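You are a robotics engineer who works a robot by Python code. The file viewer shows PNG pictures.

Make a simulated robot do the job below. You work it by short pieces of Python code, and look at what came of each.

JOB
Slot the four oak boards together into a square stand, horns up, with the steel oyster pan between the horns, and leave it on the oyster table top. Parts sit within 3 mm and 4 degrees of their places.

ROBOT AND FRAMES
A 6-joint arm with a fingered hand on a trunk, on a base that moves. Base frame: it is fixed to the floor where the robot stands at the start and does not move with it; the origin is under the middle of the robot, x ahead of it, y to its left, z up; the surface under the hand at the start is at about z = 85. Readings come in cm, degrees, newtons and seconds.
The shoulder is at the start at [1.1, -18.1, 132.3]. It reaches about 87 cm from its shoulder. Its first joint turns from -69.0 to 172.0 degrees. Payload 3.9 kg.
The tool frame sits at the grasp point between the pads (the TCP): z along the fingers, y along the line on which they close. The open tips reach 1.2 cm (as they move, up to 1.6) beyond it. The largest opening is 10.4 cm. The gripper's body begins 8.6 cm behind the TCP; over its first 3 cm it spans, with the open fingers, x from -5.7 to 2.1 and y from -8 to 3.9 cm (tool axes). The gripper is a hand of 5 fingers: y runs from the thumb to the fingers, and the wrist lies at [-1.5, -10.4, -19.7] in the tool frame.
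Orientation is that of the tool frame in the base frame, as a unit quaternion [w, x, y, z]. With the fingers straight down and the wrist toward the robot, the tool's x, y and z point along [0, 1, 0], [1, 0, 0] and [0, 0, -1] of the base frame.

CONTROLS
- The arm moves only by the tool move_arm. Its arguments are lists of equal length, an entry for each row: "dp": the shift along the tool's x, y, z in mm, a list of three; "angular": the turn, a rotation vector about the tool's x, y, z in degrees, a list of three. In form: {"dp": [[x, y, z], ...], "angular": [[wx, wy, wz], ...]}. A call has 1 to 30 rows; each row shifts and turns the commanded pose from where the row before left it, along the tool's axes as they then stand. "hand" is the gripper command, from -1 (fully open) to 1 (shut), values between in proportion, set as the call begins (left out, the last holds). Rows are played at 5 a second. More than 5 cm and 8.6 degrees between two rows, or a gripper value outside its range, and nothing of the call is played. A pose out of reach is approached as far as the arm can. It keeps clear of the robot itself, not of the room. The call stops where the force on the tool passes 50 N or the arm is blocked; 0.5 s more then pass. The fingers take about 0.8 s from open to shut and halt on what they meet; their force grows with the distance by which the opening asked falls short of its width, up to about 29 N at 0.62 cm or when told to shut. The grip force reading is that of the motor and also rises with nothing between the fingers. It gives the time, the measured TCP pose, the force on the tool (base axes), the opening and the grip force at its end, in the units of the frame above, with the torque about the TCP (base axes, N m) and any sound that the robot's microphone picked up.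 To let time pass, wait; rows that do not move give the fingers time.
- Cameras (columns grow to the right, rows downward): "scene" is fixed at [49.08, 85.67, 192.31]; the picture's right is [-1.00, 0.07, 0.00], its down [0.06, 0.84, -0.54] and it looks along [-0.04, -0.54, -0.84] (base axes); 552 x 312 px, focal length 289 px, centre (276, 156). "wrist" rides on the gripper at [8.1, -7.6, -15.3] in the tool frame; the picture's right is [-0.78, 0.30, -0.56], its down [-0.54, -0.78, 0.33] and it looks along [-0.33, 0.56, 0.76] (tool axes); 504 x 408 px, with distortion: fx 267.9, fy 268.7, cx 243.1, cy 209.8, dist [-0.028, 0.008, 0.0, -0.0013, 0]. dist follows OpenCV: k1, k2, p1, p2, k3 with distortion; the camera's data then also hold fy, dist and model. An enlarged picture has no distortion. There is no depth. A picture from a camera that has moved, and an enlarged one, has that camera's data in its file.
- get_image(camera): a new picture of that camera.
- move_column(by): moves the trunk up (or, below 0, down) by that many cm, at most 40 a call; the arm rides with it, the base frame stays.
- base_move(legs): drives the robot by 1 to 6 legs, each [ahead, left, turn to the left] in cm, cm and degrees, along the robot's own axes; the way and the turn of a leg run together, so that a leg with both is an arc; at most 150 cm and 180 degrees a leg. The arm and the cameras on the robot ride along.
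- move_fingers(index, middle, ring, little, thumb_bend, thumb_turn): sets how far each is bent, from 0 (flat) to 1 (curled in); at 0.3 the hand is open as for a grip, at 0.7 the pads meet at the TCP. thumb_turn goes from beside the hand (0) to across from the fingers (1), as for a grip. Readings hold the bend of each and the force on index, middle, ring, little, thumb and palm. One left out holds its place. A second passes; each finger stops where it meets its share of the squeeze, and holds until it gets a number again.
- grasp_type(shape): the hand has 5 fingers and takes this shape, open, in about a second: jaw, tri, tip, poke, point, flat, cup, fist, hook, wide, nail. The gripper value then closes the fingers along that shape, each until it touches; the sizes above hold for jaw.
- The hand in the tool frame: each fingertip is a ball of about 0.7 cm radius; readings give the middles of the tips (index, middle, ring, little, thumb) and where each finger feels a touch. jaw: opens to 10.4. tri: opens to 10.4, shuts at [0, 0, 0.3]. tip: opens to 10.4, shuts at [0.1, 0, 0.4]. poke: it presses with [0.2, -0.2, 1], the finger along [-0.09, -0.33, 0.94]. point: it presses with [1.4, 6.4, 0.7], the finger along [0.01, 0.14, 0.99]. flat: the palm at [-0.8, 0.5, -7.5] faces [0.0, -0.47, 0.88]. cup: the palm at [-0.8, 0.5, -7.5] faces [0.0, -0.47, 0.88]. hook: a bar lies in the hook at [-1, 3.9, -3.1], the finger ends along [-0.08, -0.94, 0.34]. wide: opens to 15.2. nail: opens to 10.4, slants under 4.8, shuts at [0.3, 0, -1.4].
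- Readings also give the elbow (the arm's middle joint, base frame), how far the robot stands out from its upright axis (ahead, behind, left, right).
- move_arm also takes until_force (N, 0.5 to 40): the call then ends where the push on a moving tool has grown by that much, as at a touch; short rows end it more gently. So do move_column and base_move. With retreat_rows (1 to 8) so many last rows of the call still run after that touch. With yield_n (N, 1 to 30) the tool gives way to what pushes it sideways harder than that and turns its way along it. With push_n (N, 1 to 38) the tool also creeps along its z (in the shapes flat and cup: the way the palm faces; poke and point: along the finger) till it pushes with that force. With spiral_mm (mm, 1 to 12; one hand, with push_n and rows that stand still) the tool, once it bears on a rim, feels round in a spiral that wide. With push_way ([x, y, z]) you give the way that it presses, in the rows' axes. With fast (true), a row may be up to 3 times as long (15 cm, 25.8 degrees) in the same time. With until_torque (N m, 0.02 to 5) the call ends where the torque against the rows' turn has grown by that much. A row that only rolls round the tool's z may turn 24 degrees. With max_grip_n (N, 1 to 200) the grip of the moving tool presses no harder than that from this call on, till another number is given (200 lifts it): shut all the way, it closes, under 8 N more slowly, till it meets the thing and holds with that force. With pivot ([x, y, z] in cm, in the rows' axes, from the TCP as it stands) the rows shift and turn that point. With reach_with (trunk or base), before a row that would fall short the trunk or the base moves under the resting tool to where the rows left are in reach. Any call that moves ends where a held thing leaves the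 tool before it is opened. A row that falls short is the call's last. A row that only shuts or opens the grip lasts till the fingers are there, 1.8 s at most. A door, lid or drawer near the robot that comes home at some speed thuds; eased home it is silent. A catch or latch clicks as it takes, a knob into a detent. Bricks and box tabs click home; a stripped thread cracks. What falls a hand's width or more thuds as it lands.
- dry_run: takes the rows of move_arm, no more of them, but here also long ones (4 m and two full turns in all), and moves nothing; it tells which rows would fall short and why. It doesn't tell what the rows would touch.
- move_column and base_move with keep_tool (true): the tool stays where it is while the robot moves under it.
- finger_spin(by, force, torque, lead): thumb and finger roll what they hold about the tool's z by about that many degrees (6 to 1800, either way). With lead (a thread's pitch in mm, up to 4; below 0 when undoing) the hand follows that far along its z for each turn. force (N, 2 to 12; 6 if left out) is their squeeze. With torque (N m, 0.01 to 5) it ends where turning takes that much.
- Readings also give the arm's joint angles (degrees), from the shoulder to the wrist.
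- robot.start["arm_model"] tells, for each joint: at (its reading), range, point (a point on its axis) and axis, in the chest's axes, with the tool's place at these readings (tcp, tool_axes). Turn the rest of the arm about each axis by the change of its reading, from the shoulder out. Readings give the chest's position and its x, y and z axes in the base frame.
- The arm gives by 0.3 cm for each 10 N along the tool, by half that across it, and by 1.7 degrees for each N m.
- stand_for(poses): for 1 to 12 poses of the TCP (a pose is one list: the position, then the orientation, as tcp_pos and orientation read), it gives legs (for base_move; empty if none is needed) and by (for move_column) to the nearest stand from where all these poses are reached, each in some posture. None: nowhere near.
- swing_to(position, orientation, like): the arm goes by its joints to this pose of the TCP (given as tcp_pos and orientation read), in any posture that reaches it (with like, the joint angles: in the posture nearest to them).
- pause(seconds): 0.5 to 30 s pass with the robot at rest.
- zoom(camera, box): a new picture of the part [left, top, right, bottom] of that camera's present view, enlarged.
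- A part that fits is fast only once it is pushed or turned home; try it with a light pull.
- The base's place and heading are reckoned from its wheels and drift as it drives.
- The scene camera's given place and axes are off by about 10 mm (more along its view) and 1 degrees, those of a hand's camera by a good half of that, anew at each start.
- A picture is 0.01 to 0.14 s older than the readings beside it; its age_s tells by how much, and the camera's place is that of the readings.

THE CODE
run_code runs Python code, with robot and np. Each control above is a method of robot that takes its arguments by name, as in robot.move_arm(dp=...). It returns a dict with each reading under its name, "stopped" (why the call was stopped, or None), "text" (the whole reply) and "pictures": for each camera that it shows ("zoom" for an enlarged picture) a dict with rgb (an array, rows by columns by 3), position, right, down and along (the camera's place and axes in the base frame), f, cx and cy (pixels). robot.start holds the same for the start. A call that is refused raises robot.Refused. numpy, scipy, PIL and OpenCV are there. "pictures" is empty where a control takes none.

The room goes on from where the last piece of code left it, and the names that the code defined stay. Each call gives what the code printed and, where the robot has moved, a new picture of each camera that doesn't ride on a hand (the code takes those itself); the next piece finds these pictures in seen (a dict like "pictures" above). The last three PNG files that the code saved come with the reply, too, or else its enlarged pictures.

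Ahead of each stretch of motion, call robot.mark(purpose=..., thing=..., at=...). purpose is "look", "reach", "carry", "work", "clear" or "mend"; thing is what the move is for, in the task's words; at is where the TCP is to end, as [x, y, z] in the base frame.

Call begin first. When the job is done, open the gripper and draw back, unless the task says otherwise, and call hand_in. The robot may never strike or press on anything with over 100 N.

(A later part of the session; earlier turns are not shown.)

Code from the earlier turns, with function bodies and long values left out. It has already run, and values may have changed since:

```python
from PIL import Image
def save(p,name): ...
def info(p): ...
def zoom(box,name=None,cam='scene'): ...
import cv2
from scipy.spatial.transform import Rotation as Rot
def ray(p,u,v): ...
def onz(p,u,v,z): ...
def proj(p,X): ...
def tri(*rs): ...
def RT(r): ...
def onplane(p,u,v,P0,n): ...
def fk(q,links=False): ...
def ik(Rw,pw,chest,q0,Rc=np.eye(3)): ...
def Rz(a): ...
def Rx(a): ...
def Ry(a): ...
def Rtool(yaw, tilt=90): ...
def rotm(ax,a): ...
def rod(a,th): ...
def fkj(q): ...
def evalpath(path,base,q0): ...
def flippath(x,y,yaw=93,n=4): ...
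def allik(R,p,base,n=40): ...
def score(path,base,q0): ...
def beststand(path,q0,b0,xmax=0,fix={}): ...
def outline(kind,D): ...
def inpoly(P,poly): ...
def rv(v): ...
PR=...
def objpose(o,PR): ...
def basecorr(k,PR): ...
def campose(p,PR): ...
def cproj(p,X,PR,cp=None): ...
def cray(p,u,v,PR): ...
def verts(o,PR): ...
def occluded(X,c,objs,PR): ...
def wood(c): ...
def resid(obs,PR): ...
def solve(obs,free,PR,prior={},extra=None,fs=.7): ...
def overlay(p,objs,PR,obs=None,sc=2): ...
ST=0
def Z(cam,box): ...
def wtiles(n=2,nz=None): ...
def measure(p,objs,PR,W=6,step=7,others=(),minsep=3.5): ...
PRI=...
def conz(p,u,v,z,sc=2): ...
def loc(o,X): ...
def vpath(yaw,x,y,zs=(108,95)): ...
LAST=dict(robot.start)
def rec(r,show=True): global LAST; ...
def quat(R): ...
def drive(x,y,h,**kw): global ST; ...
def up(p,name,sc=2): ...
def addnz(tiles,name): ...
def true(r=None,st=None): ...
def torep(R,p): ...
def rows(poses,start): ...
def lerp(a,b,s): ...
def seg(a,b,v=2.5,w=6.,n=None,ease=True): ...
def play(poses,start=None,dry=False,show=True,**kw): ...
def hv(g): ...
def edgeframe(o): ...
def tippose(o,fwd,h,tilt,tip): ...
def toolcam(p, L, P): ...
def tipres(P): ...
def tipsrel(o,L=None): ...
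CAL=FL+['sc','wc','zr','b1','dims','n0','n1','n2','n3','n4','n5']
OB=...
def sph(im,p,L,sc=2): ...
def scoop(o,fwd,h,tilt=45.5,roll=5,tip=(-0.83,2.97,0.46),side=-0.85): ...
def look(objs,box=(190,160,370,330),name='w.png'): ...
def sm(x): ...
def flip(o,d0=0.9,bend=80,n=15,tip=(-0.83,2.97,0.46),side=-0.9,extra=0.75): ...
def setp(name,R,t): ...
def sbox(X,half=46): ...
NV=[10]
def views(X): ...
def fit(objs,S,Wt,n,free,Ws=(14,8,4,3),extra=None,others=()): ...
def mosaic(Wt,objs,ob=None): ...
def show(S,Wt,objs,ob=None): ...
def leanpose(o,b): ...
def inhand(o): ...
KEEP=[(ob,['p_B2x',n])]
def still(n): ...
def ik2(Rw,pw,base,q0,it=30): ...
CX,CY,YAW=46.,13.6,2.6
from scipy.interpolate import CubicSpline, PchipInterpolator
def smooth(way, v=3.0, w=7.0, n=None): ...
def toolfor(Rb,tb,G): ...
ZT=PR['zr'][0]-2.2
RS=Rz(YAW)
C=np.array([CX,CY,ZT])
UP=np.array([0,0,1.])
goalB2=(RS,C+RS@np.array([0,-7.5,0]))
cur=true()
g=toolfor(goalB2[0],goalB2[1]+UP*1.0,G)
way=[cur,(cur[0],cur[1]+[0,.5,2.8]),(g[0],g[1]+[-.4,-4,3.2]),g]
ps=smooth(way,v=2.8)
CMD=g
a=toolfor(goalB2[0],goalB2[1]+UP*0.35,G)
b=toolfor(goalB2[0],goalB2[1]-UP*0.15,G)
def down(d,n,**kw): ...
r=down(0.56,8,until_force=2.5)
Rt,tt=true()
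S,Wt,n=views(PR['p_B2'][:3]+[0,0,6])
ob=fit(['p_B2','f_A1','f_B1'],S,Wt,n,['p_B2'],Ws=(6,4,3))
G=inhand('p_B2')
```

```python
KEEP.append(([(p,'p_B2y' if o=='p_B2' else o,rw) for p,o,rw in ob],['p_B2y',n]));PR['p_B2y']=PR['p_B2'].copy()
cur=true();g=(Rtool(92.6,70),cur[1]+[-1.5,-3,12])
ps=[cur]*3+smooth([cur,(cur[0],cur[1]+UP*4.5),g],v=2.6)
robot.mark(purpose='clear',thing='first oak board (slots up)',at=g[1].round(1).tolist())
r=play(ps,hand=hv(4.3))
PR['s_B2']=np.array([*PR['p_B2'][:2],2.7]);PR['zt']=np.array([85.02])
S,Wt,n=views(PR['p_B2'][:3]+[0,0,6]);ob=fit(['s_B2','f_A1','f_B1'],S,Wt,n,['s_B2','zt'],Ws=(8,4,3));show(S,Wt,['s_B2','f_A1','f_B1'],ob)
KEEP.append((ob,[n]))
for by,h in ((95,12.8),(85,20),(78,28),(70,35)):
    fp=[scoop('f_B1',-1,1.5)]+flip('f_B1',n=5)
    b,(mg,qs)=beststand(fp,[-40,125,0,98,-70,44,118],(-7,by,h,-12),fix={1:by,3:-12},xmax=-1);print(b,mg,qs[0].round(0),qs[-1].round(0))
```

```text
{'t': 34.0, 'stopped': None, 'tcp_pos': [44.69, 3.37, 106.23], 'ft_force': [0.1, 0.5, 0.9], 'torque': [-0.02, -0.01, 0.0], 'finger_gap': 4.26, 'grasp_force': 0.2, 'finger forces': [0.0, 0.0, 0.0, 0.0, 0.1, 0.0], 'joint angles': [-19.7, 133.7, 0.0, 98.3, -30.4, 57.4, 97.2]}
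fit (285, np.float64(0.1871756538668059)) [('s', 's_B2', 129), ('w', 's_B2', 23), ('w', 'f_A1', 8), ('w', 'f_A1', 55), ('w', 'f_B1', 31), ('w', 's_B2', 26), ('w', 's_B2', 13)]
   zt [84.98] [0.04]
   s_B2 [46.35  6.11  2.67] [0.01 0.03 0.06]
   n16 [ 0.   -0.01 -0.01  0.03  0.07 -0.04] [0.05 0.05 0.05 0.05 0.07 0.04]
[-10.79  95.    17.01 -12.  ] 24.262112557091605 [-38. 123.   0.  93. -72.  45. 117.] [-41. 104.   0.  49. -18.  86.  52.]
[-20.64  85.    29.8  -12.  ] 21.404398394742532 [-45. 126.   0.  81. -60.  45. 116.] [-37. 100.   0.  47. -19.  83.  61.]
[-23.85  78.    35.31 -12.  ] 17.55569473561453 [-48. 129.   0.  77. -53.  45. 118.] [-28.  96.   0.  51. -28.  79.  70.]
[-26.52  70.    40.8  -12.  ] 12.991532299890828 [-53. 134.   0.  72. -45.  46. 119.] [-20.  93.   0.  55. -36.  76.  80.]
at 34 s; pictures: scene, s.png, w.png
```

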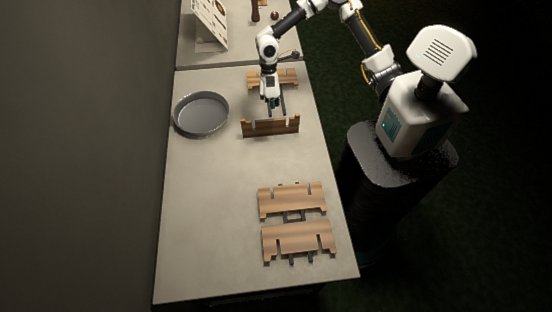

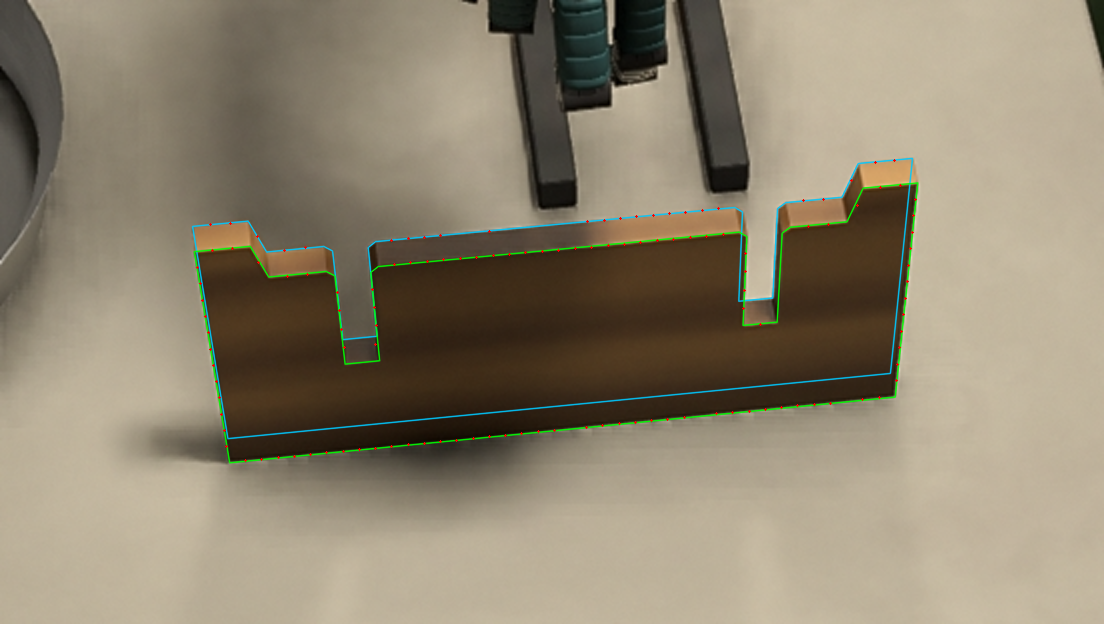

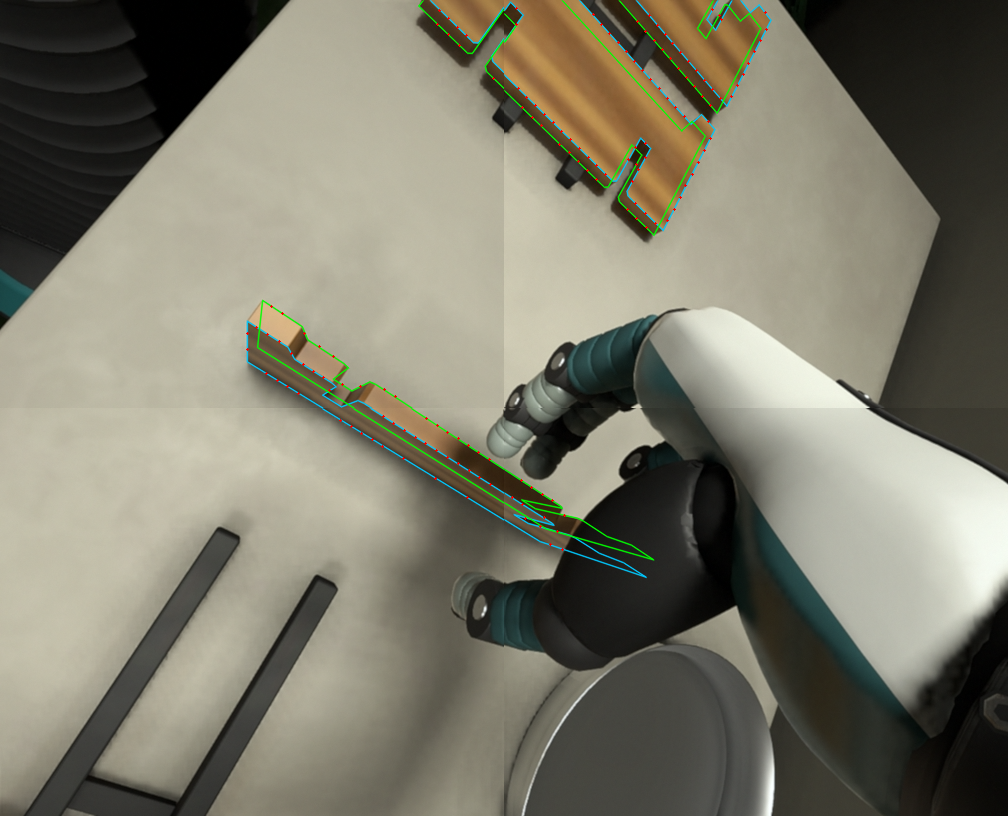

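```python
PRI['zr']=(np.array([87.3]),.12)
OBall=OB+sum([k[0] for k in KEEP],[]);CAL2=CAL+sum([k[1] for k in KEEP],[])+['s_B2','zt']
def ex2(P): return np.r_[tipres(P),(P['zr'][0]-P['zt'][0]-2.2)/.06,(P['p_B2y'][2]-P['zt'][0])/.02,(P['p_B2x'][2]-.1-P['zr'][0]+.6)/.03]
res=solve(OBall,CAL2,PR,PRI,extra=ex2);print(res[:2])
for k in res[2]: print(k,PR[k],res[2][k])
def bright(p,g=.45): return (255*(np.asarray(p['rgb'])/255.)**g).astype(np.uint8)
p=Z('scene',[0,0,552,312]);Image.fromarray(cv2.resize(bright(p),None,fx=2,fy=2)).save('s.png')
ws=[o[0] for o in KEEP[1][0] if o[0]['cam']=='wrist'];ids=[];[ids.append(p) for p in ws if not any(p is q for q in ids)]
Image.fromarray(np.hstack([bright(p,.35) for p in ids[:2]])).save('w.png')
```

```text
(2853, np.float64(0.1231982907731961))
dims [13.01 10.98  1.81 10.53 11.02  7.51  1.29  0.3   1.17  5.47] [0.03 0.03 0.01 0.03 0.03 0.02 0.01 0.02 0.01 0.02]
sc [-0.69  0.21 -2.08 -0.24  0.2   0.49] [0.34 0.16 0.38 0.03 0.1  0.13]
wc [-0.44  0.1  -0.1  -0.23 -0.54  0.04] [0.04 0.04 0.1  0.07 0.05 0.1 ]
zr [87.4] [0.08]
zt [85.03] [0.08]
f_A1 [40.62 34.17  2.59] [0.19 0.19 0.16]
f_B1 [39.88 50.17  2.58] [0.23 0.23 0.16]
f_A2 [ 43.74 -34.85   2.57] [0.12 0.11 0.15]
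f_B2 [ 43.03 -18.85   2.57] [0.11 0.11 0.15]
b1 [ 0.17 -0.1  -0.1 ] [0.14 0.13 0.13]
n0 [-0.01 -0.01  0.02 -0.   -0.    0.06] [0.08 0.08 0.05 0.1  0.11 0.11]
n1 [ 0.01  0.04 -0.02  0.07 -0.01 -0.01] [0.06 0.06 0.07 0.09 0.1  0.08]
n2 [ 0.01 -0.07 -0.06 -0.02 -0.05 -0.04] [0.05 0.05 0.05 0.07 0.07 0.06]
n3 [-0.06 -0.01 -0.04  0.03 -0.05 -0.06] [0.04 0.04 0.04 0.07 0.07 0.06]
n4 [-0.    0.01  0.04 -0.07 -0.01  0.02] [0.04 0.04 0.04 0.07 0.07 0.06]
n5 [ 0.02  0.01 -0.01  0.03 -0.01  0.07] [0.04 0.04 0.04 0.06 0.07 0.06]
n11 [-0.    0.04 -0.03  0.02  0.02  0.01] [0.05 0.06 0.04 0.09 0.08 0.06]
p_B2x [ 43.08 -19.54  86.91  -9.86  -0.22   2.83] [0.11 0.11 0.08 0.09 0.08 0.16]
n15 [ 0.02 -0.1   0.08 -0.02  0.03  0.06] [0.04 0.06 0.04 0.06 0.08 0.06]
p_B2y [46.39  6.22 85.03 -0.15 -0.05  2.67] [0.14 0.14 0.08 0.07 0.08 0.16]
s_B2 [46.39  6.23  2.63] [0.14 0.14 0.16]
n16 [ 0.01  0.07 -0.04  0.01  0.01 -0.05] [0.05 0.05 0.05 0.07 0.08 0.06]
at 34 s; pictures: s.png, w.png
```

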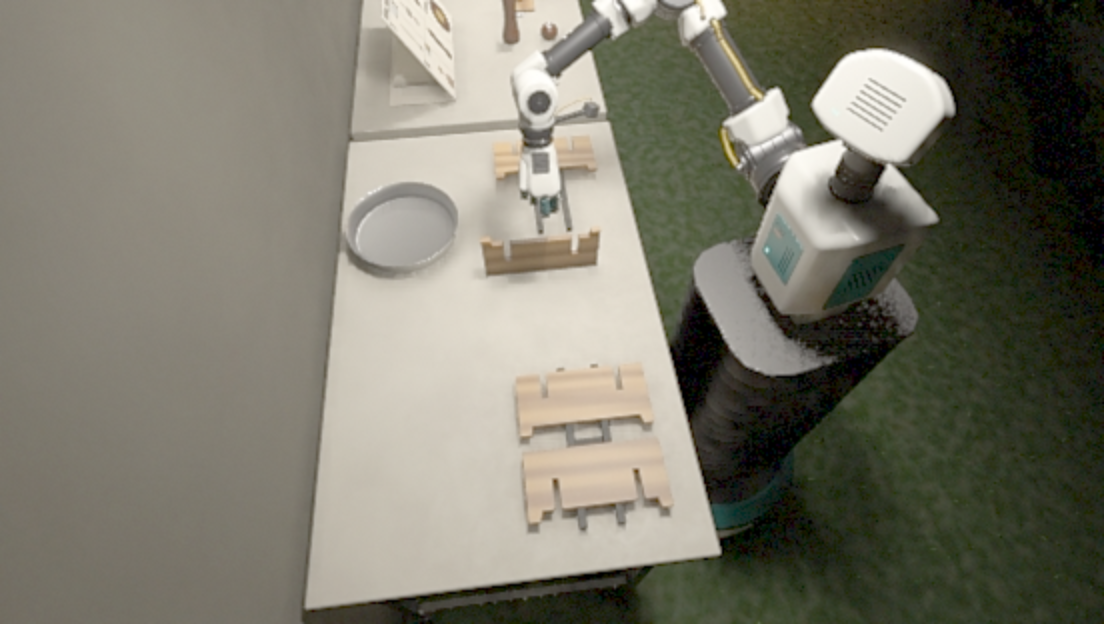

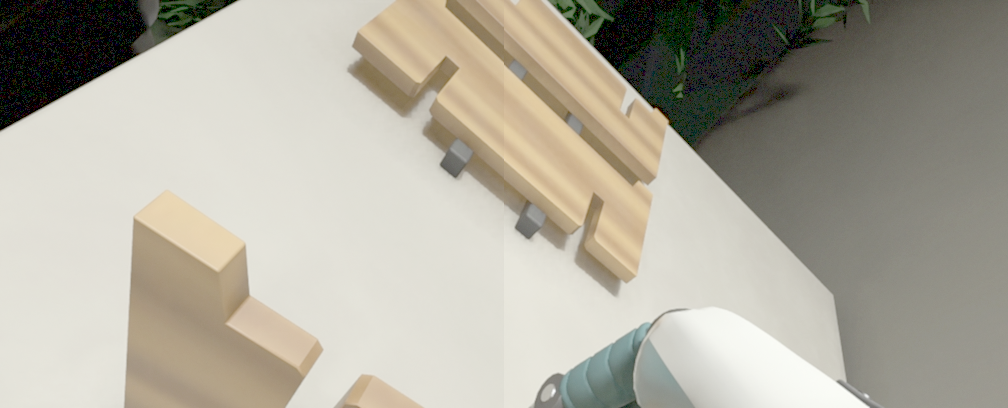

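```python
for p,uv in ((ids[0],(145,42)),(ids[0],(180,20)),(ids[1],(585-504,25)),(ids[1],(680-504,80)),(ids[1],(820-504,15))):
    o,d=cray(p,*uv,PR);print(o,d,[ (o+d*(z-o[2])/d[2]).round(0) for z in (0,30,60)])
ws=[o[0] for o in KEEP[0][0] if o[0]['cam']=='wrist']
p=Z('wrist',[60,0,260,130]);Image.fromarray(cv2.resize(bright(p,.35),None,fx=2,fy=2)).save('w.png');pw=p
Image.fromarray(np.hstack([bright(q,.35) for q in Wt[:2]])).save('s.png')
```

```text
[ 38.69  -2.54 109.18] [-0.45  0.65 -0.61] [array([-42., 115.,  -0.]), array([-20.,  82.,  30.]), array([ 2., 50., 60.])]
[ 38.69  -2.54 109.18] [-0.43  0.7  -0.58] [array([-43., 129.,   0.]), array([-21.,  93.,  30.]), array([ 2., 57., 60.])]
[ 38.69  -2.54 109.18] [ 0.    0.95 -0.3 ] [array([ 40., 345.,  -0.]), array([ 40., 250.,  30.]), array([ 39., 154.,  60.])]
[ 38.69  -2.54 109.18] [ 0.17  0.95 -0.26] [array([109., 404.,   0.]), array([ 90., 293.,  30.]), array([ 70., 181.,  60.])]
[ 38.69  -2.54 109.18] [ 0.24  0.97 -0.09] [array([ 333., 1166.,    0.]), array([252., 845.,  30.]), array([171., 524.,  60.])]
at 34 s; pictures: w.png, s.png
```

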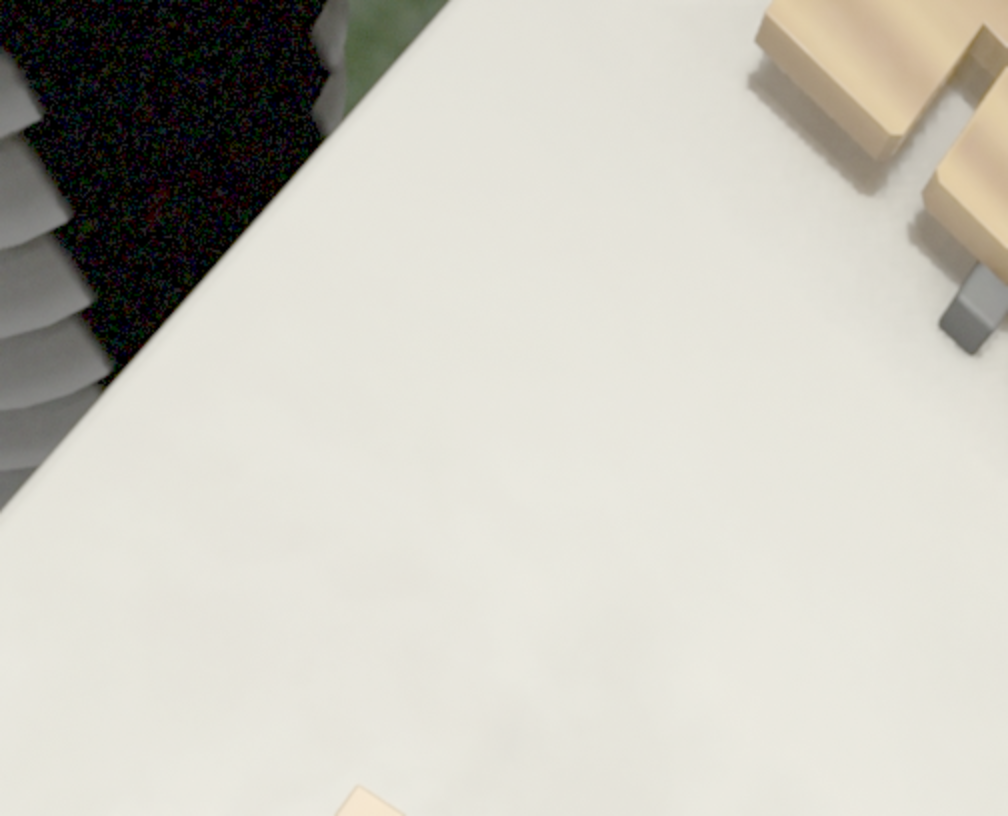

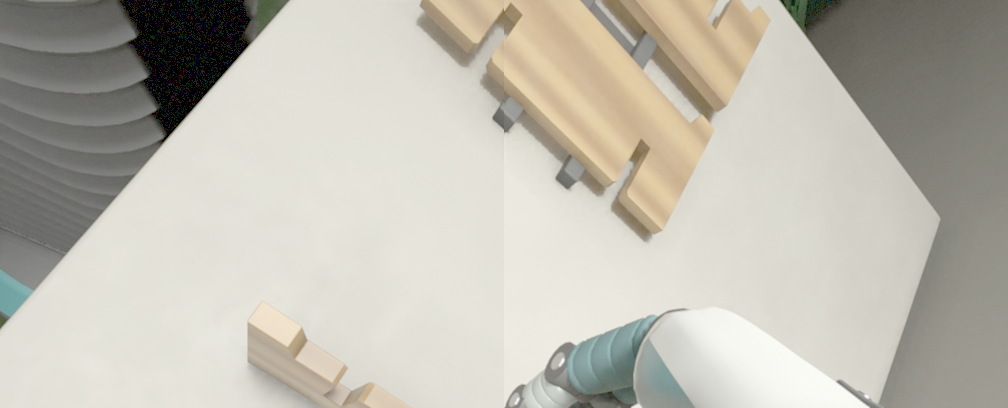

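```python
e,f,yaw=edgeframe('f_B1')
robot.mark(purpose='reach',thing='second oak board (slots up)',at=(e+[0,-2.7,3]).round(1).tolist())
r=drive(-10,55,20)
p=Z('wrist',[0,0,504,408]);Image.fromarray(cv2.resize(bright(p,.4),None,fx=2,fy=2)).save('w.png');pw=p
```

```text
{'t': 36.7, 'stopped': None, 'tcp_pos': [40.37, 37.47, 106.17], 'ft_force': [-0.4, -0.4, 0.1], 'torque': [-0.01, -0.02, 0.01], 'finger_gap': 4.26, 'grasp_force': 0.0, 'finger forces': [0.0, 0.0, 0.0, 0.1, 0.0, 0.0], 'joint angles': [-19.6, 133.5, 0.0, 98.4, -30.6, 57.5, 97.2]}
base [-9.63, 54.06, 19.9]
at 37 s; pictures: scene, w.png
```

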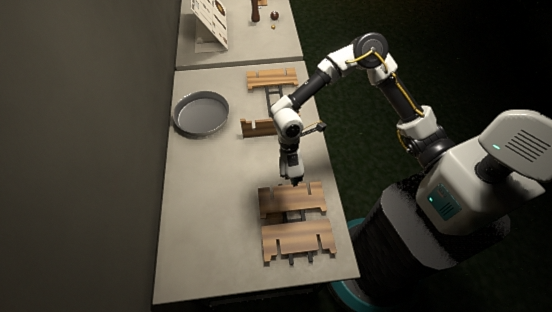

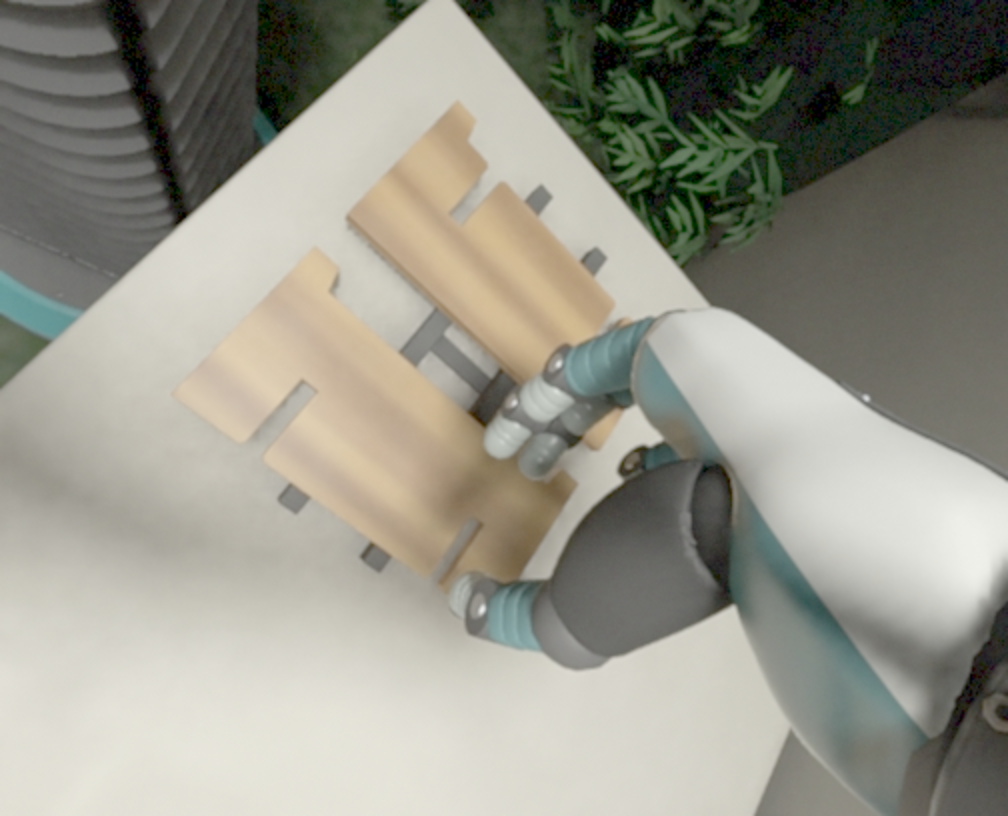

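```python
for uv in ((265,5),(270,100),(330,10),(400,5),(480,5),(560,60),(640,100),(700,200)):
    o,d=cray(pw,uv[0]/2,uv[1]/2,PR);print(uv,[ (o+d*(z-o[2])/d[2]).round(0) for z in (0,30,60)])
```

```text
(265, 5) [array([-30., 109.,   0.]), array([-15.,  91.,  30.]), array([ 1., 72., 60.])]
(270, 100) [array([-15.,  94.,   0.]), array([-3., 79., 30.]), array([ 8., 64., 60.])]
(330, 10) [array([-22., 121.,   0.]), array([ -8., 100.,  30.]), array([ 5., 78., 60.])]
(400, 5) [array([-14., 138.,   0.]), array([ -2., 112.,  30.]), array([ 9., 87., 60.])]
(480, 5) [array([ -2., 158.,   0.]), array([  6., 128.,  30.]), array([15., 97., 60.])]
(560, 60) [array([ 21., 169.,   0.]), array([ 24., 136.,  30.]), array([ 27., 103.,  60.])]
(640, 100) [array([ 46., 185.,   0.]), array([ 43., 148.,  30.]), array([ 39., 111.,  60.])]
(700, 200) [array([ 82., 181.,   0.]), array([ 70., 145.,  30.]), array([ 58., 109.,  60.])]
at 37 s; pictures: none, as the robot has not moved
```

```python
fp=[scoop('f_B1',-1,1.5)]+flip('f_B1',n=5)
for b in [(-15,86,24,-12),(-17,87,26,-12),(-16,88,24,-12)]:
    mg,qs=score(fp,b,[-40,125,0,98,-70,44,118]);print(b,mg,qs[0].round(0),qs[-1].round(0))
r=drive(-16.5,88,25)
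def reloc(objs,Ws=(25,14,8),name='w.png'):
    k='b%d'%ST;PRI[k]=(PR[k].copy(),np.array([1.5,1.5,1.5]));wf=Z('wrist',[0,0,504,408])
    for W in Ws:
        o2=measure(wf,objs,PR,W,step=8);res=solve(o2,[k],PR,PRI,fs=W/4)
    NV[0]+=1;n='n%d'%NV[0];Wt=wtiles(2);addnz(Wt,n)
    ob=fit(objs,[],Wt,n,[k],Ws=(8,4,3));Image.fromarray(mosaic(Wt,objs,ob)).save(name);return ob,n
ob,n=reloc(['f_A1','f_B1']);print(true()[1])
```

```text
(-15, 86, 24, -12) 12.484021408941043 [-43. 130.   0.  91. -64.  42. 123.] [-20.  94.   0.  59. -37.  82.  70.]
(-17, 87, 26, -12) 16.910088502466703 [-42. 126.   0.  87. -64.  44. 120.] [-29.  97.   0.  53. -28.  83.  64.]
(-16, 88, 24, -12) 19.19321531145178 [-43. 128.   0.  88. -64.  43. 119.] [-32. 100.   0.  53. -25.  82.  62.]
{'t': 39.4, 'stopped': None, 'tcp_pos': [35.05, 76.42, 106.22], 'ft_force': [-0.3, 0.6, 0.2], 'torque': [0.0, -0.03, -0.02], 'finger_gap': 4.26, 'grasp_force': 0.1, 'finger forces': [0.1, 0.1, 0.0, 0.0, 0.0, 0.1], 'joint angles': [-19.6, 133.7, 0.0, 98.5, -30.5, 57.4, 97.3]}
base [-15.9, 88.24, 25.2]
fit (50, np.float64(0.18198392520037698)) [('w', 'f_B1', 50)]
   b3 [-0.19  0.13 -0.06] [0.16 0.12 0.15]
   n17 [-0.    0.   -0.01 -0.    0.01 -0.  ] [0.08 0.08 0.06 0.12 0.11 0.12]
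[ 34.92  76.56 106.22]
at 39 s; pictures: scene, w.png
```

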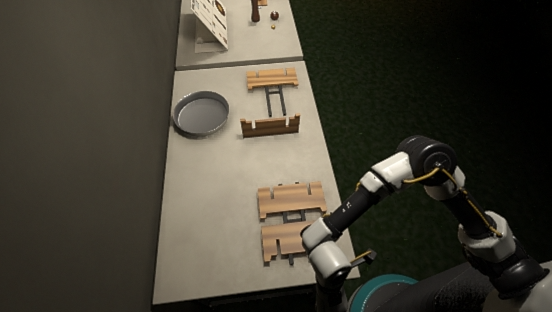

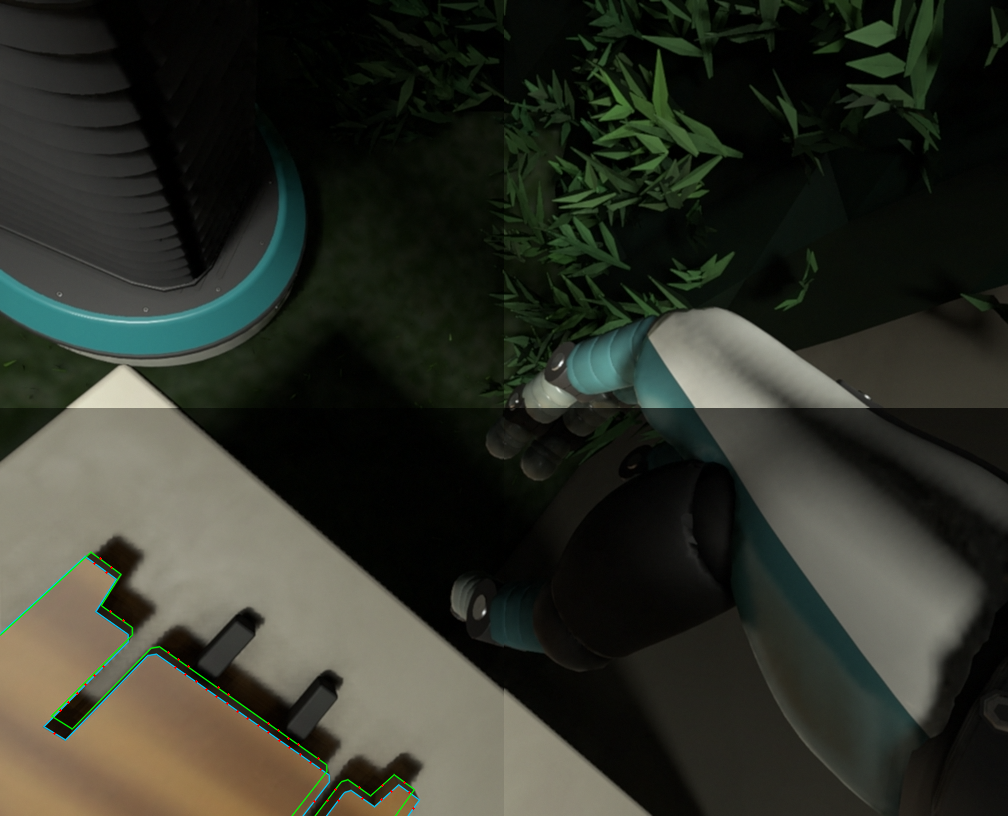

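```python
print(LAST['fingertips'])
g=scoop('f_B1',-1.5,1.9);cur=true()
ps=smooth([cur,(g[0],g[1]+[-.3,2.5,4]),g],v=3.0);print(play(ps,dry=True))
r=play(ps)
ob,n=reloc(['f_A1','f_B1'],Ws=(10,));print(tipsrel('f_B1'))
```

```text
[[0.95, 2.87, 0.43], [-0.88, 2.91, 0.41], [-2.41, -0.67, -5.47], [-3.62, -0.81, -6.14], [0.05, -3.0, 0.31]]
every row is in reach
fingertips at the last pose, as now bent (base frame): [[38.7, 62.4, 86.9], [40.5, 62.5, 87.1], [41.4, 64.1, 93.9], [42.4, 64.5, 94.6], [39.4, 58.3, 91.2]]
{'t': 42.1, 'stopped': None, 'tcp_pos': [39.33, 60.56, 89.42], 'ft_force': [1.1, 0.2, 0.0], 'torque': [0.0, -0.02, -0.01], 'finger_gap': 4.26, 'grasp_force': 0.0, 'finger forces': [0.1, 0.0, 0.0, 0.0, 0.1, 0.0], 'joint angles': [-40.7, 125.8, 0.0, 88.7, -66.0, 45.1, 120.4]}
fit (200, np.float64(0.09222041093497069)) [('w', 'f_B1', 24), ('w', 'f_A1', 52), ('w', 'f_B1', 96), ('w', 'f_A1', 1), ('w', 'f_B1', 27)]
   b3 [-0.37  0.24 -0.23] [0.13 0.09 0.13]
   n18 [-0.    0.   -0.06 -0.03  0.07 -0.  ] [0.08 0.08 0.02 0.05 0.04 0.12]
[[ 0.99 -1.44  1.83]
 [-0.83 -1.48  1.98]
 [-1.77 -3.04  8.79]
 [-2.93 -3.4   9.47]
 [ 0.48  2.66  6.09]]
at 42 s; pictures: scene, w.png
```

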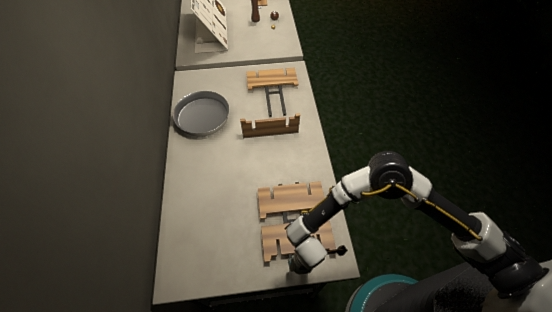

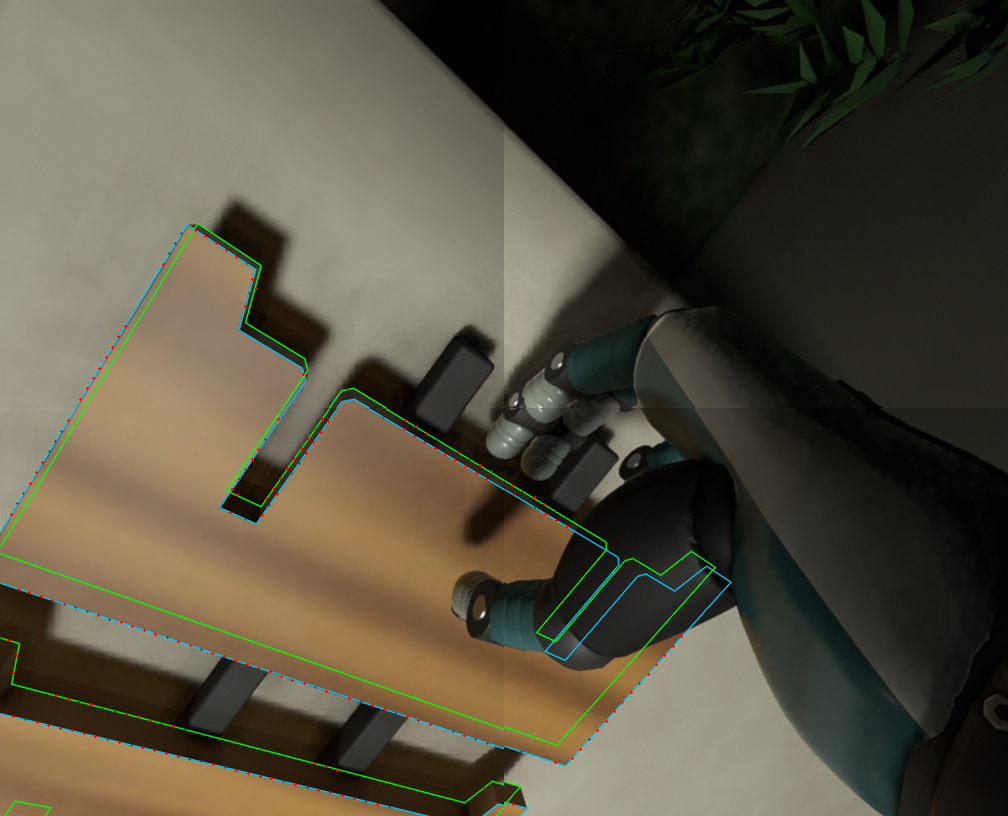

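```python
def touchslide(o,depth=0.9):
    a=scoop(o,-1.1,1.15);b=scoop(o,-1.1,0.4)
    r=play(seg(true(),a,n=2,ease=False)+seg(a,b,n=7,ease=False),until_force=2.0);print(r.get('touch'));T=tipsrel(o);print(T[:2])
    assert r['stopped'] and T[:2,2].max()<1.05
    e,f,yaw=edgeframe(o);R,t=true();d=depth-T[:2,1].mean()
    r=play([(R,t+f*d*(k+1)/6+UP*0.04) for k in range(6)]);print(r.get('touch'));print(tipsrel(o)[:2])
touchslide('f_B1')
look(['f_B1'])
```

```text
{'t': 44.3, 'stopped': "stopped in row 9: the force on the tool changed by as much as was asked; the commanded pose now lies on the row's line, as far along as the tool got", 'tcp_pos': [39.5, 60.2, 88.16], 'ft_force': [0.8, -0.1, 2.0], 'torque': [0.05, -0.01, 0.01], 'finger_gap': 4.24, 'grasp_force': 0.1, 'finger forces': [0.0, 1.6, 0.0, 0.0, 0.0, 0.0], 'joint angles': [-42.9, 125.8, 0.0, 87.7, -65.2, 43.4, 119.5]}
[None, [-0.8, 4.75, -0.11], None, None, None]
[[ 0.84 -1.08  0.57]
 [-0.99 -1.03  0.83]]
{'t': 45.8, 'stopped': None, 'tcp_pos': [39.61, 58.3, 88.21], 'ft_force': [-0.6, 0.0, 0.8], 'torque': [0.06, 0.02, 0.03], 'finger_gap': 4.28, 'grasp_force': 0.0, 'finger forces': [0.2, 0.7, 0.0, 0.0, 0.0, 0.0], 'joint angles': [-41.1, 122.1, 0.0, 86.7, -67.6, 45.4, 117.7]}
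[None, [-0.76, 4.75, -0.01], None, None, None]
[[ 0.82  0.82  0.63]
 [-0.85  0.84  0.82]]
at 46 s; pictures: scene, w.png
```

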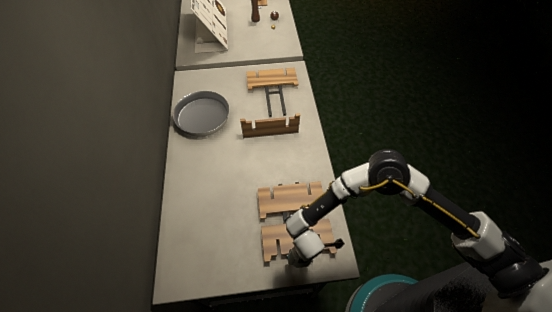

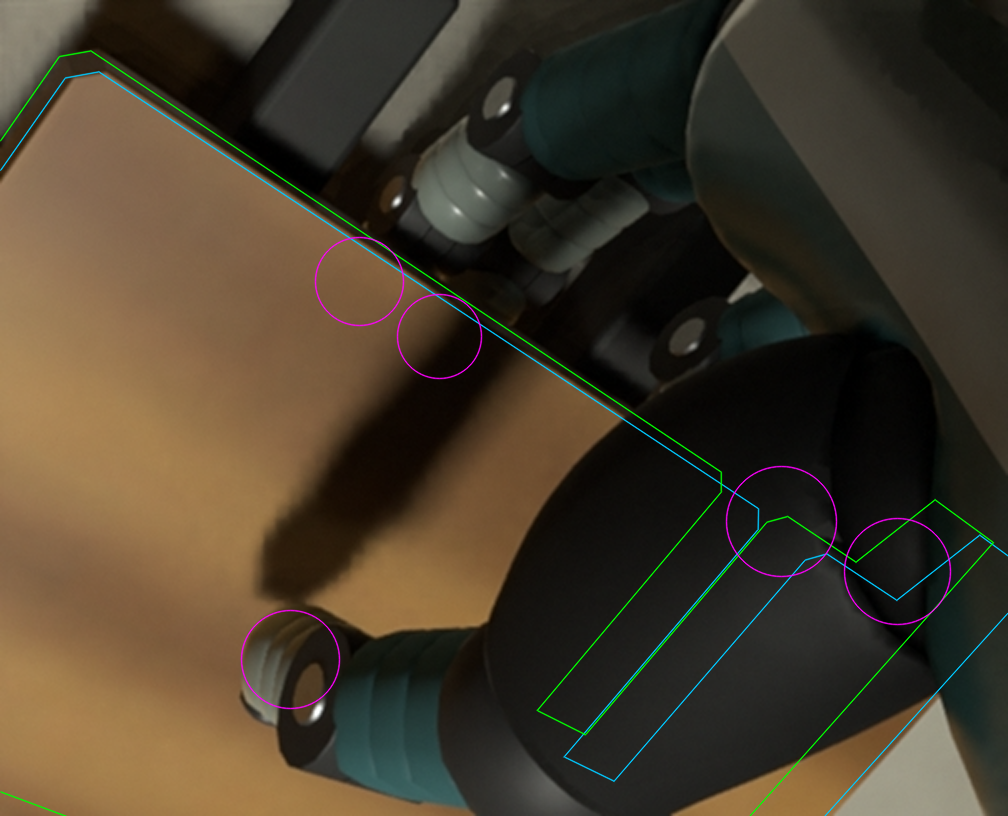

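```python
def flipgrab(o,name,what,static):
    global CMD
    fp=flip(o,side=-0.8);print(play(fp,dry=True))
    robot.mark(purpose='work',thing='tip the %s upright'%what,at=fp[-1][1].round(1).tolist())
    r=play(fp);CMD=fp[-1]
    po='p_'+o[2:];setp(po,*leanpose(o,80))
    S,Wt,n=views(PR[po][:3]+[0,0,6]);ob=fit([po]+static,S,Wt,n,[po]);inhand(po)
    R,t=objpose(po,PR);R2,t2=leanpose(o,80)
    if np.linalg.norm(t-t2)>.5 or Rot.from_matrix(R@R2.T).magnitude()>.06 or sum(len(x[2]) for x in ob if x[1]==po)<100:
        show(S,Wt,[po]+static,ob);print('unexpected');return
    robot.mark(purpose='reach',thing=what,at=CMD[1].round(1).tolist())
    r=rec(robot.move_arm(**still(1),hand=1,max_grip_n=20));print(r.get('touch'))
    setp(po,*leanpose(o,89))
    S,Wt,n=views(PR[po][:3]+[0,0,6]);ob=fit([po]+static,S,Wt,n,[po]);show(S,Wt,[po]+static,ob);return inhand(po)
G=flipgrab('f_B1','B1','second oak board (slots up)',['f_A1'])
```

```text
every row is in reach
fingertips at the last pose, as now bent (base frame): [[39.1, 52.0, 95.5], [40.8, 52.1, 95.5], [42.7, 48.6, 101.4], [43.8, 48.6, 102.1], [40.4, 46.2, 95.6]]
{'t': 50.0, 'stopped': None, 'tcp_pos': [40.14, 49.12, 95.84], 'ft_force': [1.0, -0.1, 1.0], 'torque': [0.0, -0.01, 0.0], 'finger_gap': 4.34, 'grasp_force': 0.0, 'finger forces': [0.0, 0.1, 0.0, 0.0, 0.0, 0.1], 'joint angles': [-28.3, 97.7, 0.0, 52.1, -29.3, 84.1, 63.5]}
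fit (397, np.float64(0.12997294059021414)) [('s', 'p_B1', 117), ('s', 'f_A1', 87), ('w', 'p_B1', 79), ('w', 'p_B1', 33), ('w', 'f_A1', 48), ('w', 'p_B1', 17), ('w', 'f_A1', 16)]
   p_B1 [39.95 49.46 86.9  -9.32 -0.27  3.38] [0.01 0.01 0.02 0.05 0.09 0.04]
   n19 [ 0.09 -0.07  0.03  0.04 -0.13  0.19] [0.03 0.03 0.02 0.07 0.07 0.04]
  board euler [ 3.38 -9.32  0.01] origin [39.95 49.46 86.9 ]  TCP in board [-0.05 -1.52  8.81]  tool z in board [-0.    0.16 -0.99] tool x [-1.    0.01  0.  ]
{'t': 53.2, 'stopped': None, 'tcp_pos': [40.24, 49.12, 95.85], 'ft_force': [-0.2, 0.3, -0.1], 'torque': [-0.01, -0.02, 0.01], 'finger_gap': 0.87, 'grasp_force': 19.2, 'finger forces': [8.3, 8.4, 0.1, 0.0, 16.7, 0.0], 'joint angles': [-29.2, 98.2, 0.0, 51.8, -28.3, 84.2, 63.1]}
[[0.83, 0.61, 0.42], [-0.93, 0.61, 0.36], None, None, [0.08, -0.57, 0.22]]
fit (384, np.float64(0.16236167801763024)) [('s', 'p_B1', 123), ('s', 'f_A1', 44), ('w', 'p_B1', 52), ('w', 'p_B1', 61), ('w', 'f_A1', 54), ('w', 'p_B1', 35), ('w', 'f_A1', 15)]
   p_B1 [40.1  49.23 86.9  -0.6   0.05  2.27] [0.01 0.01 0.02 0.06 0.08 0.04]
   n20 [ 0.09 -0.05 -0.08  0.06 -0.07  0.15] [0.03 0.03 0.02 0.07 0.06 0.04]
  board euler [ 2.27 -0.6   0.06] origin [40.1  49.23 86.9 ]  TCP in board [-0.1   0.06  8.95]  tool z in board [-0.    0.01 -1.  ] tool x [-1.   -0.01  0.  ]
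at 53 s; pictures: scene, s.png, w.png
```

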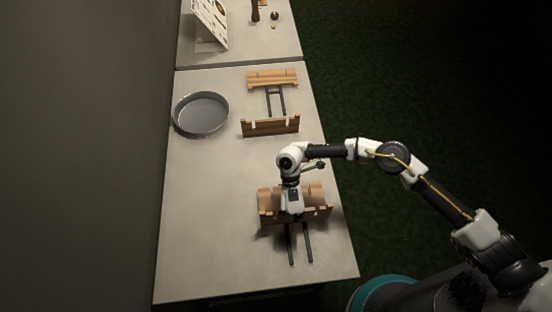

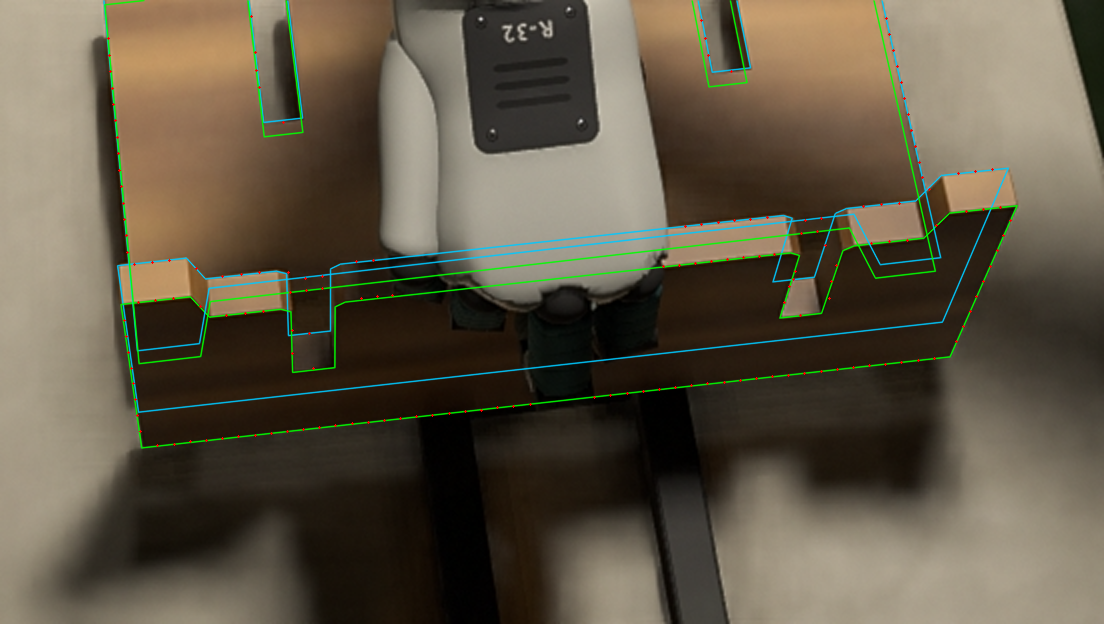

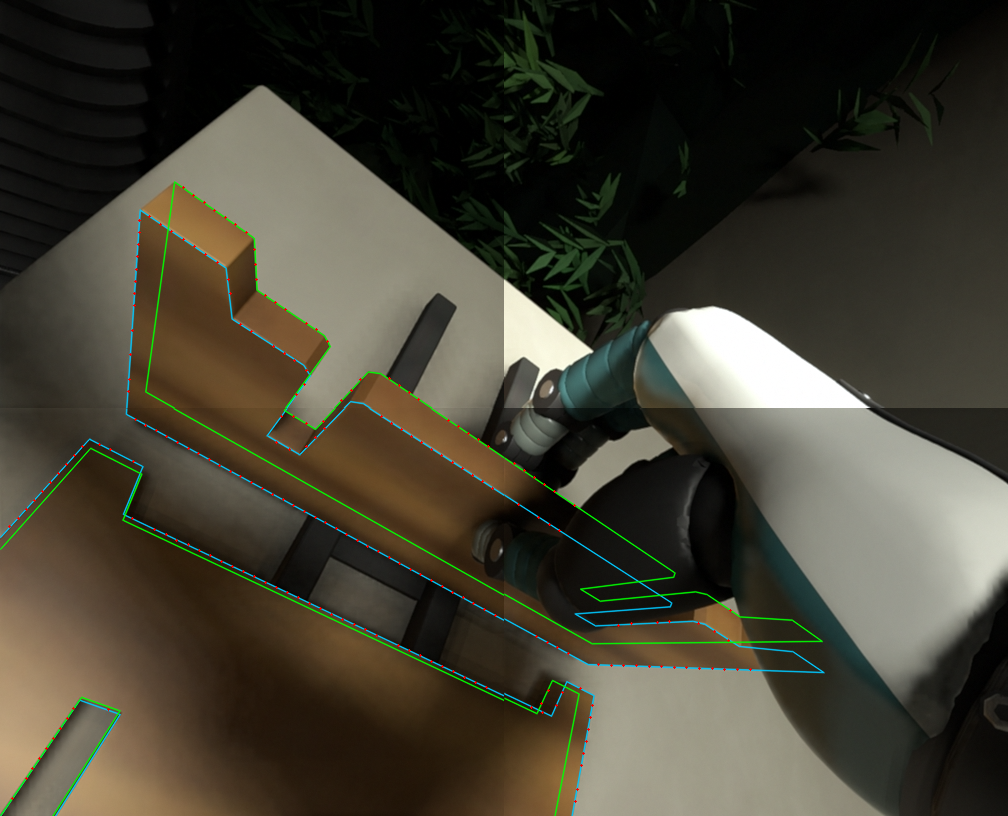

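```python
RS=Rz(PR['s_B2'][2]);ZT=PR['zt'][0];C=np.array([*PR['s_B2'][:2],ZT])+RS@np.array([0,7.5,0]);goalB1=(RS,C+RS@np.array([0,7.5,0]));print(C,goalB1[1])
pB=[toolfor(goalB1[0],goalB1[1]+UP*z,G) for z in(7,0)]
fA=[scoop('f_A1',-1,1.5)]+flip('f_A1',n=4);fA+=[(fA[-1][0],fA[-1][1]+UP*8)]
for b0 in((-4,68,5,-12),(-4,64,14,-12)):
    b,(mg,qs)=beststand(fA+pB,[-40,125,0,98,-70,44,118],b0,fix={3:-12},xmax=-1);print(b,mg);print(np.array(qs).round(0))
```

```text
[46.05 13.72 85.03] [45.7  21.21 85.03]
[ -4.79  70.15  12.94 -12.  ] 1.1041992700808014
[[-43. 146.   0. 106. -66.  31. 133.]
 [-35. 129.   0. 104. -63.  39. 118.]
 [-24. 111.   0.  98. -56.  55. 100.]
 [-13.  96.   0.  86. -53.  72.  88.]
 [-12.  91.   0.  77. -48.  79.  79.]
 [  2.  91.   0.  77. -52.  91.  87.]
 [-52. 114.   0.  37.  -6.  97.  47.]
 [-65. 115.   0.  37.   4.  91.  41.]]
[ -5.17  69.85  13.39 -12.  ] 1.1259022746629013
[[-44. 146.   0. 105. -65.  31. 133.]
 [-36. 130.   0. 104. -63.  39. 118.]
 [-24. 112.   0.  98. -56.  55. 100.]
 [-14.  97.   0.  86. -53.  72.  88.]
 [-12.  91.   0.  77. -48.  79.  79.]
 [  2.  91.   0.  77. -52.  91.  88.]
 [-52. 114.   0.  37.  -6.  97.  47.]
 [-65. 115.   0.  37.   4.  91.  41.]]
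at 53 s; pictures: none, as the robot has not moved
```

```python
g=toolfor(goalB1[0],goalB1[1],G)
robot.mark(purpose='carry',thing='second oak board (slots up)',at=g[1].round(1).tolist())
cur=true();r=play(seg(cur,(cur[0],cur[1]+[-.5,1.5,4.5]),v=1.5))
d=g[1]-true()[1];x,y,h=LAST['robot x, y, heading'];print(score([toolfor(goalB1[0],goalB1[1]+UP*z,G) for z in(6,0)],(x+d[0],y+d[1]+1,h,-12),LAST['joint angles']))
r=drive(x+d[0],y+d[1]+1,h)
def refit(po,static,G,free=(),Ws=(14,8,4,3),base=False):
    Rt,tt=true();setp(po,Rt@G[0],tt+Rt@G[1]);k='b%d'%ST
    S,Wt,n=views(PR[po][:3]+[0,0,6]);S=S+[Z('scene',sbox(C+[0,0,6],56))]
    fr=[po]+list(free)
    if base:
        PRI[k]=(PR[k].copy(),np.array([1.5,1.5,1.5]));fr.append(k)
        def tie(P):
            R,t=RT(LAST);Rb,tb=basecorr(ST,P);R,t=Rb@R,Rb@t+tb;Ro,to=objpose(po,P)
            return np.r_[(to-t-R@G[1])/.2,Rot.from_matrix(Ro.T@R@G[0]).as_rotvec(degrees=True)/1.5]
    ob=fit([po]+static,S,Wt,n,fr,Ws=Ws,extra=tie if base else None);show(S[1:],Wt,[po]+static,ob);return inhand(po),ob,n
G,ob,n=refit('p_B1',['s_B2'],G,base=True,Ws=(20,14,8,4,3))
```

```text
{'t': 55.0, 'stopped': None, 'tcp_pos': [39.76, 50.66, 100.42], 'ft_force': [0.6, -0.2, -2.3], 'torque': [-0.01, -0.03, 0.03], 'finger_gap': 0.87, 'grasp_force': 19.7, 'finger forces': [8.5, 8.3, 0.1, 0.1, 16.7, 0.1], 'joint angles': [-9.7, 93.7, 0.0, 55.2, -44.0, 90.7, 74.3]}
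(np.float64(11.714976498535693), [array([-10.18,  92.48,   0.  ,  52.7 , -44.02,  92.09,  71.85]), array([-29.1 ,  95.54,   0.  ,  53.76, -29.77,  82.22,  62.65])])
{'t': 58.0, 'stopped': None, 'tcp_pos': [45.54, 22.11, 100.43], 'ft_force': [0.0, -0.1, -3.3], 'torque': [0.0, -0.02, -0.03], 'finger_gap': 0.87, 'grasp_force': 21.0, 'finger forces': [8.4, 8.2, 0.1, 0.0, 16.7, 0.0], 'joint angles': [-9.6, 93.6, 0.0, 55.4, -44.1, 90.6, 74.4]}
base [-9.77, 59.07, 25.1]
fit (510, np.float64(0.12974448826184504)) [('s', 'p_B1', 132), ('s', 's_B2', 54), ('s', 'p_B1', 105), ('s', 's_B2', 71), ('w', 'p_B1', 56), ('w', 'p_B1', 59), ('w', 'p_B1', 33)]
   p_B1 [45.42 22.01 91.4  -0.78 -0.1   2.27] [0.02 0.04 0.05 0.06 0.11 0.09]
   b4 [-0.26 -0.11 -0.14] [0.08 0.09 0.16]
   n21 [-0.   -0.03  0.01 -0.1  -0.01 -0.01] [0.07 0.07 0.06 0.07 0.1  0.12]
  board euler [ 2.27 -0.78 -0.08] origin [45.42 22.01 91.4 ]  TCP in board [-0.1  -0.13  9.03]  tool z in board [-0.01  0.01 -1.  ] tool x [-1.   -0.01  0.01]
at 58 s; pictures: scene, s.png, w.png
```

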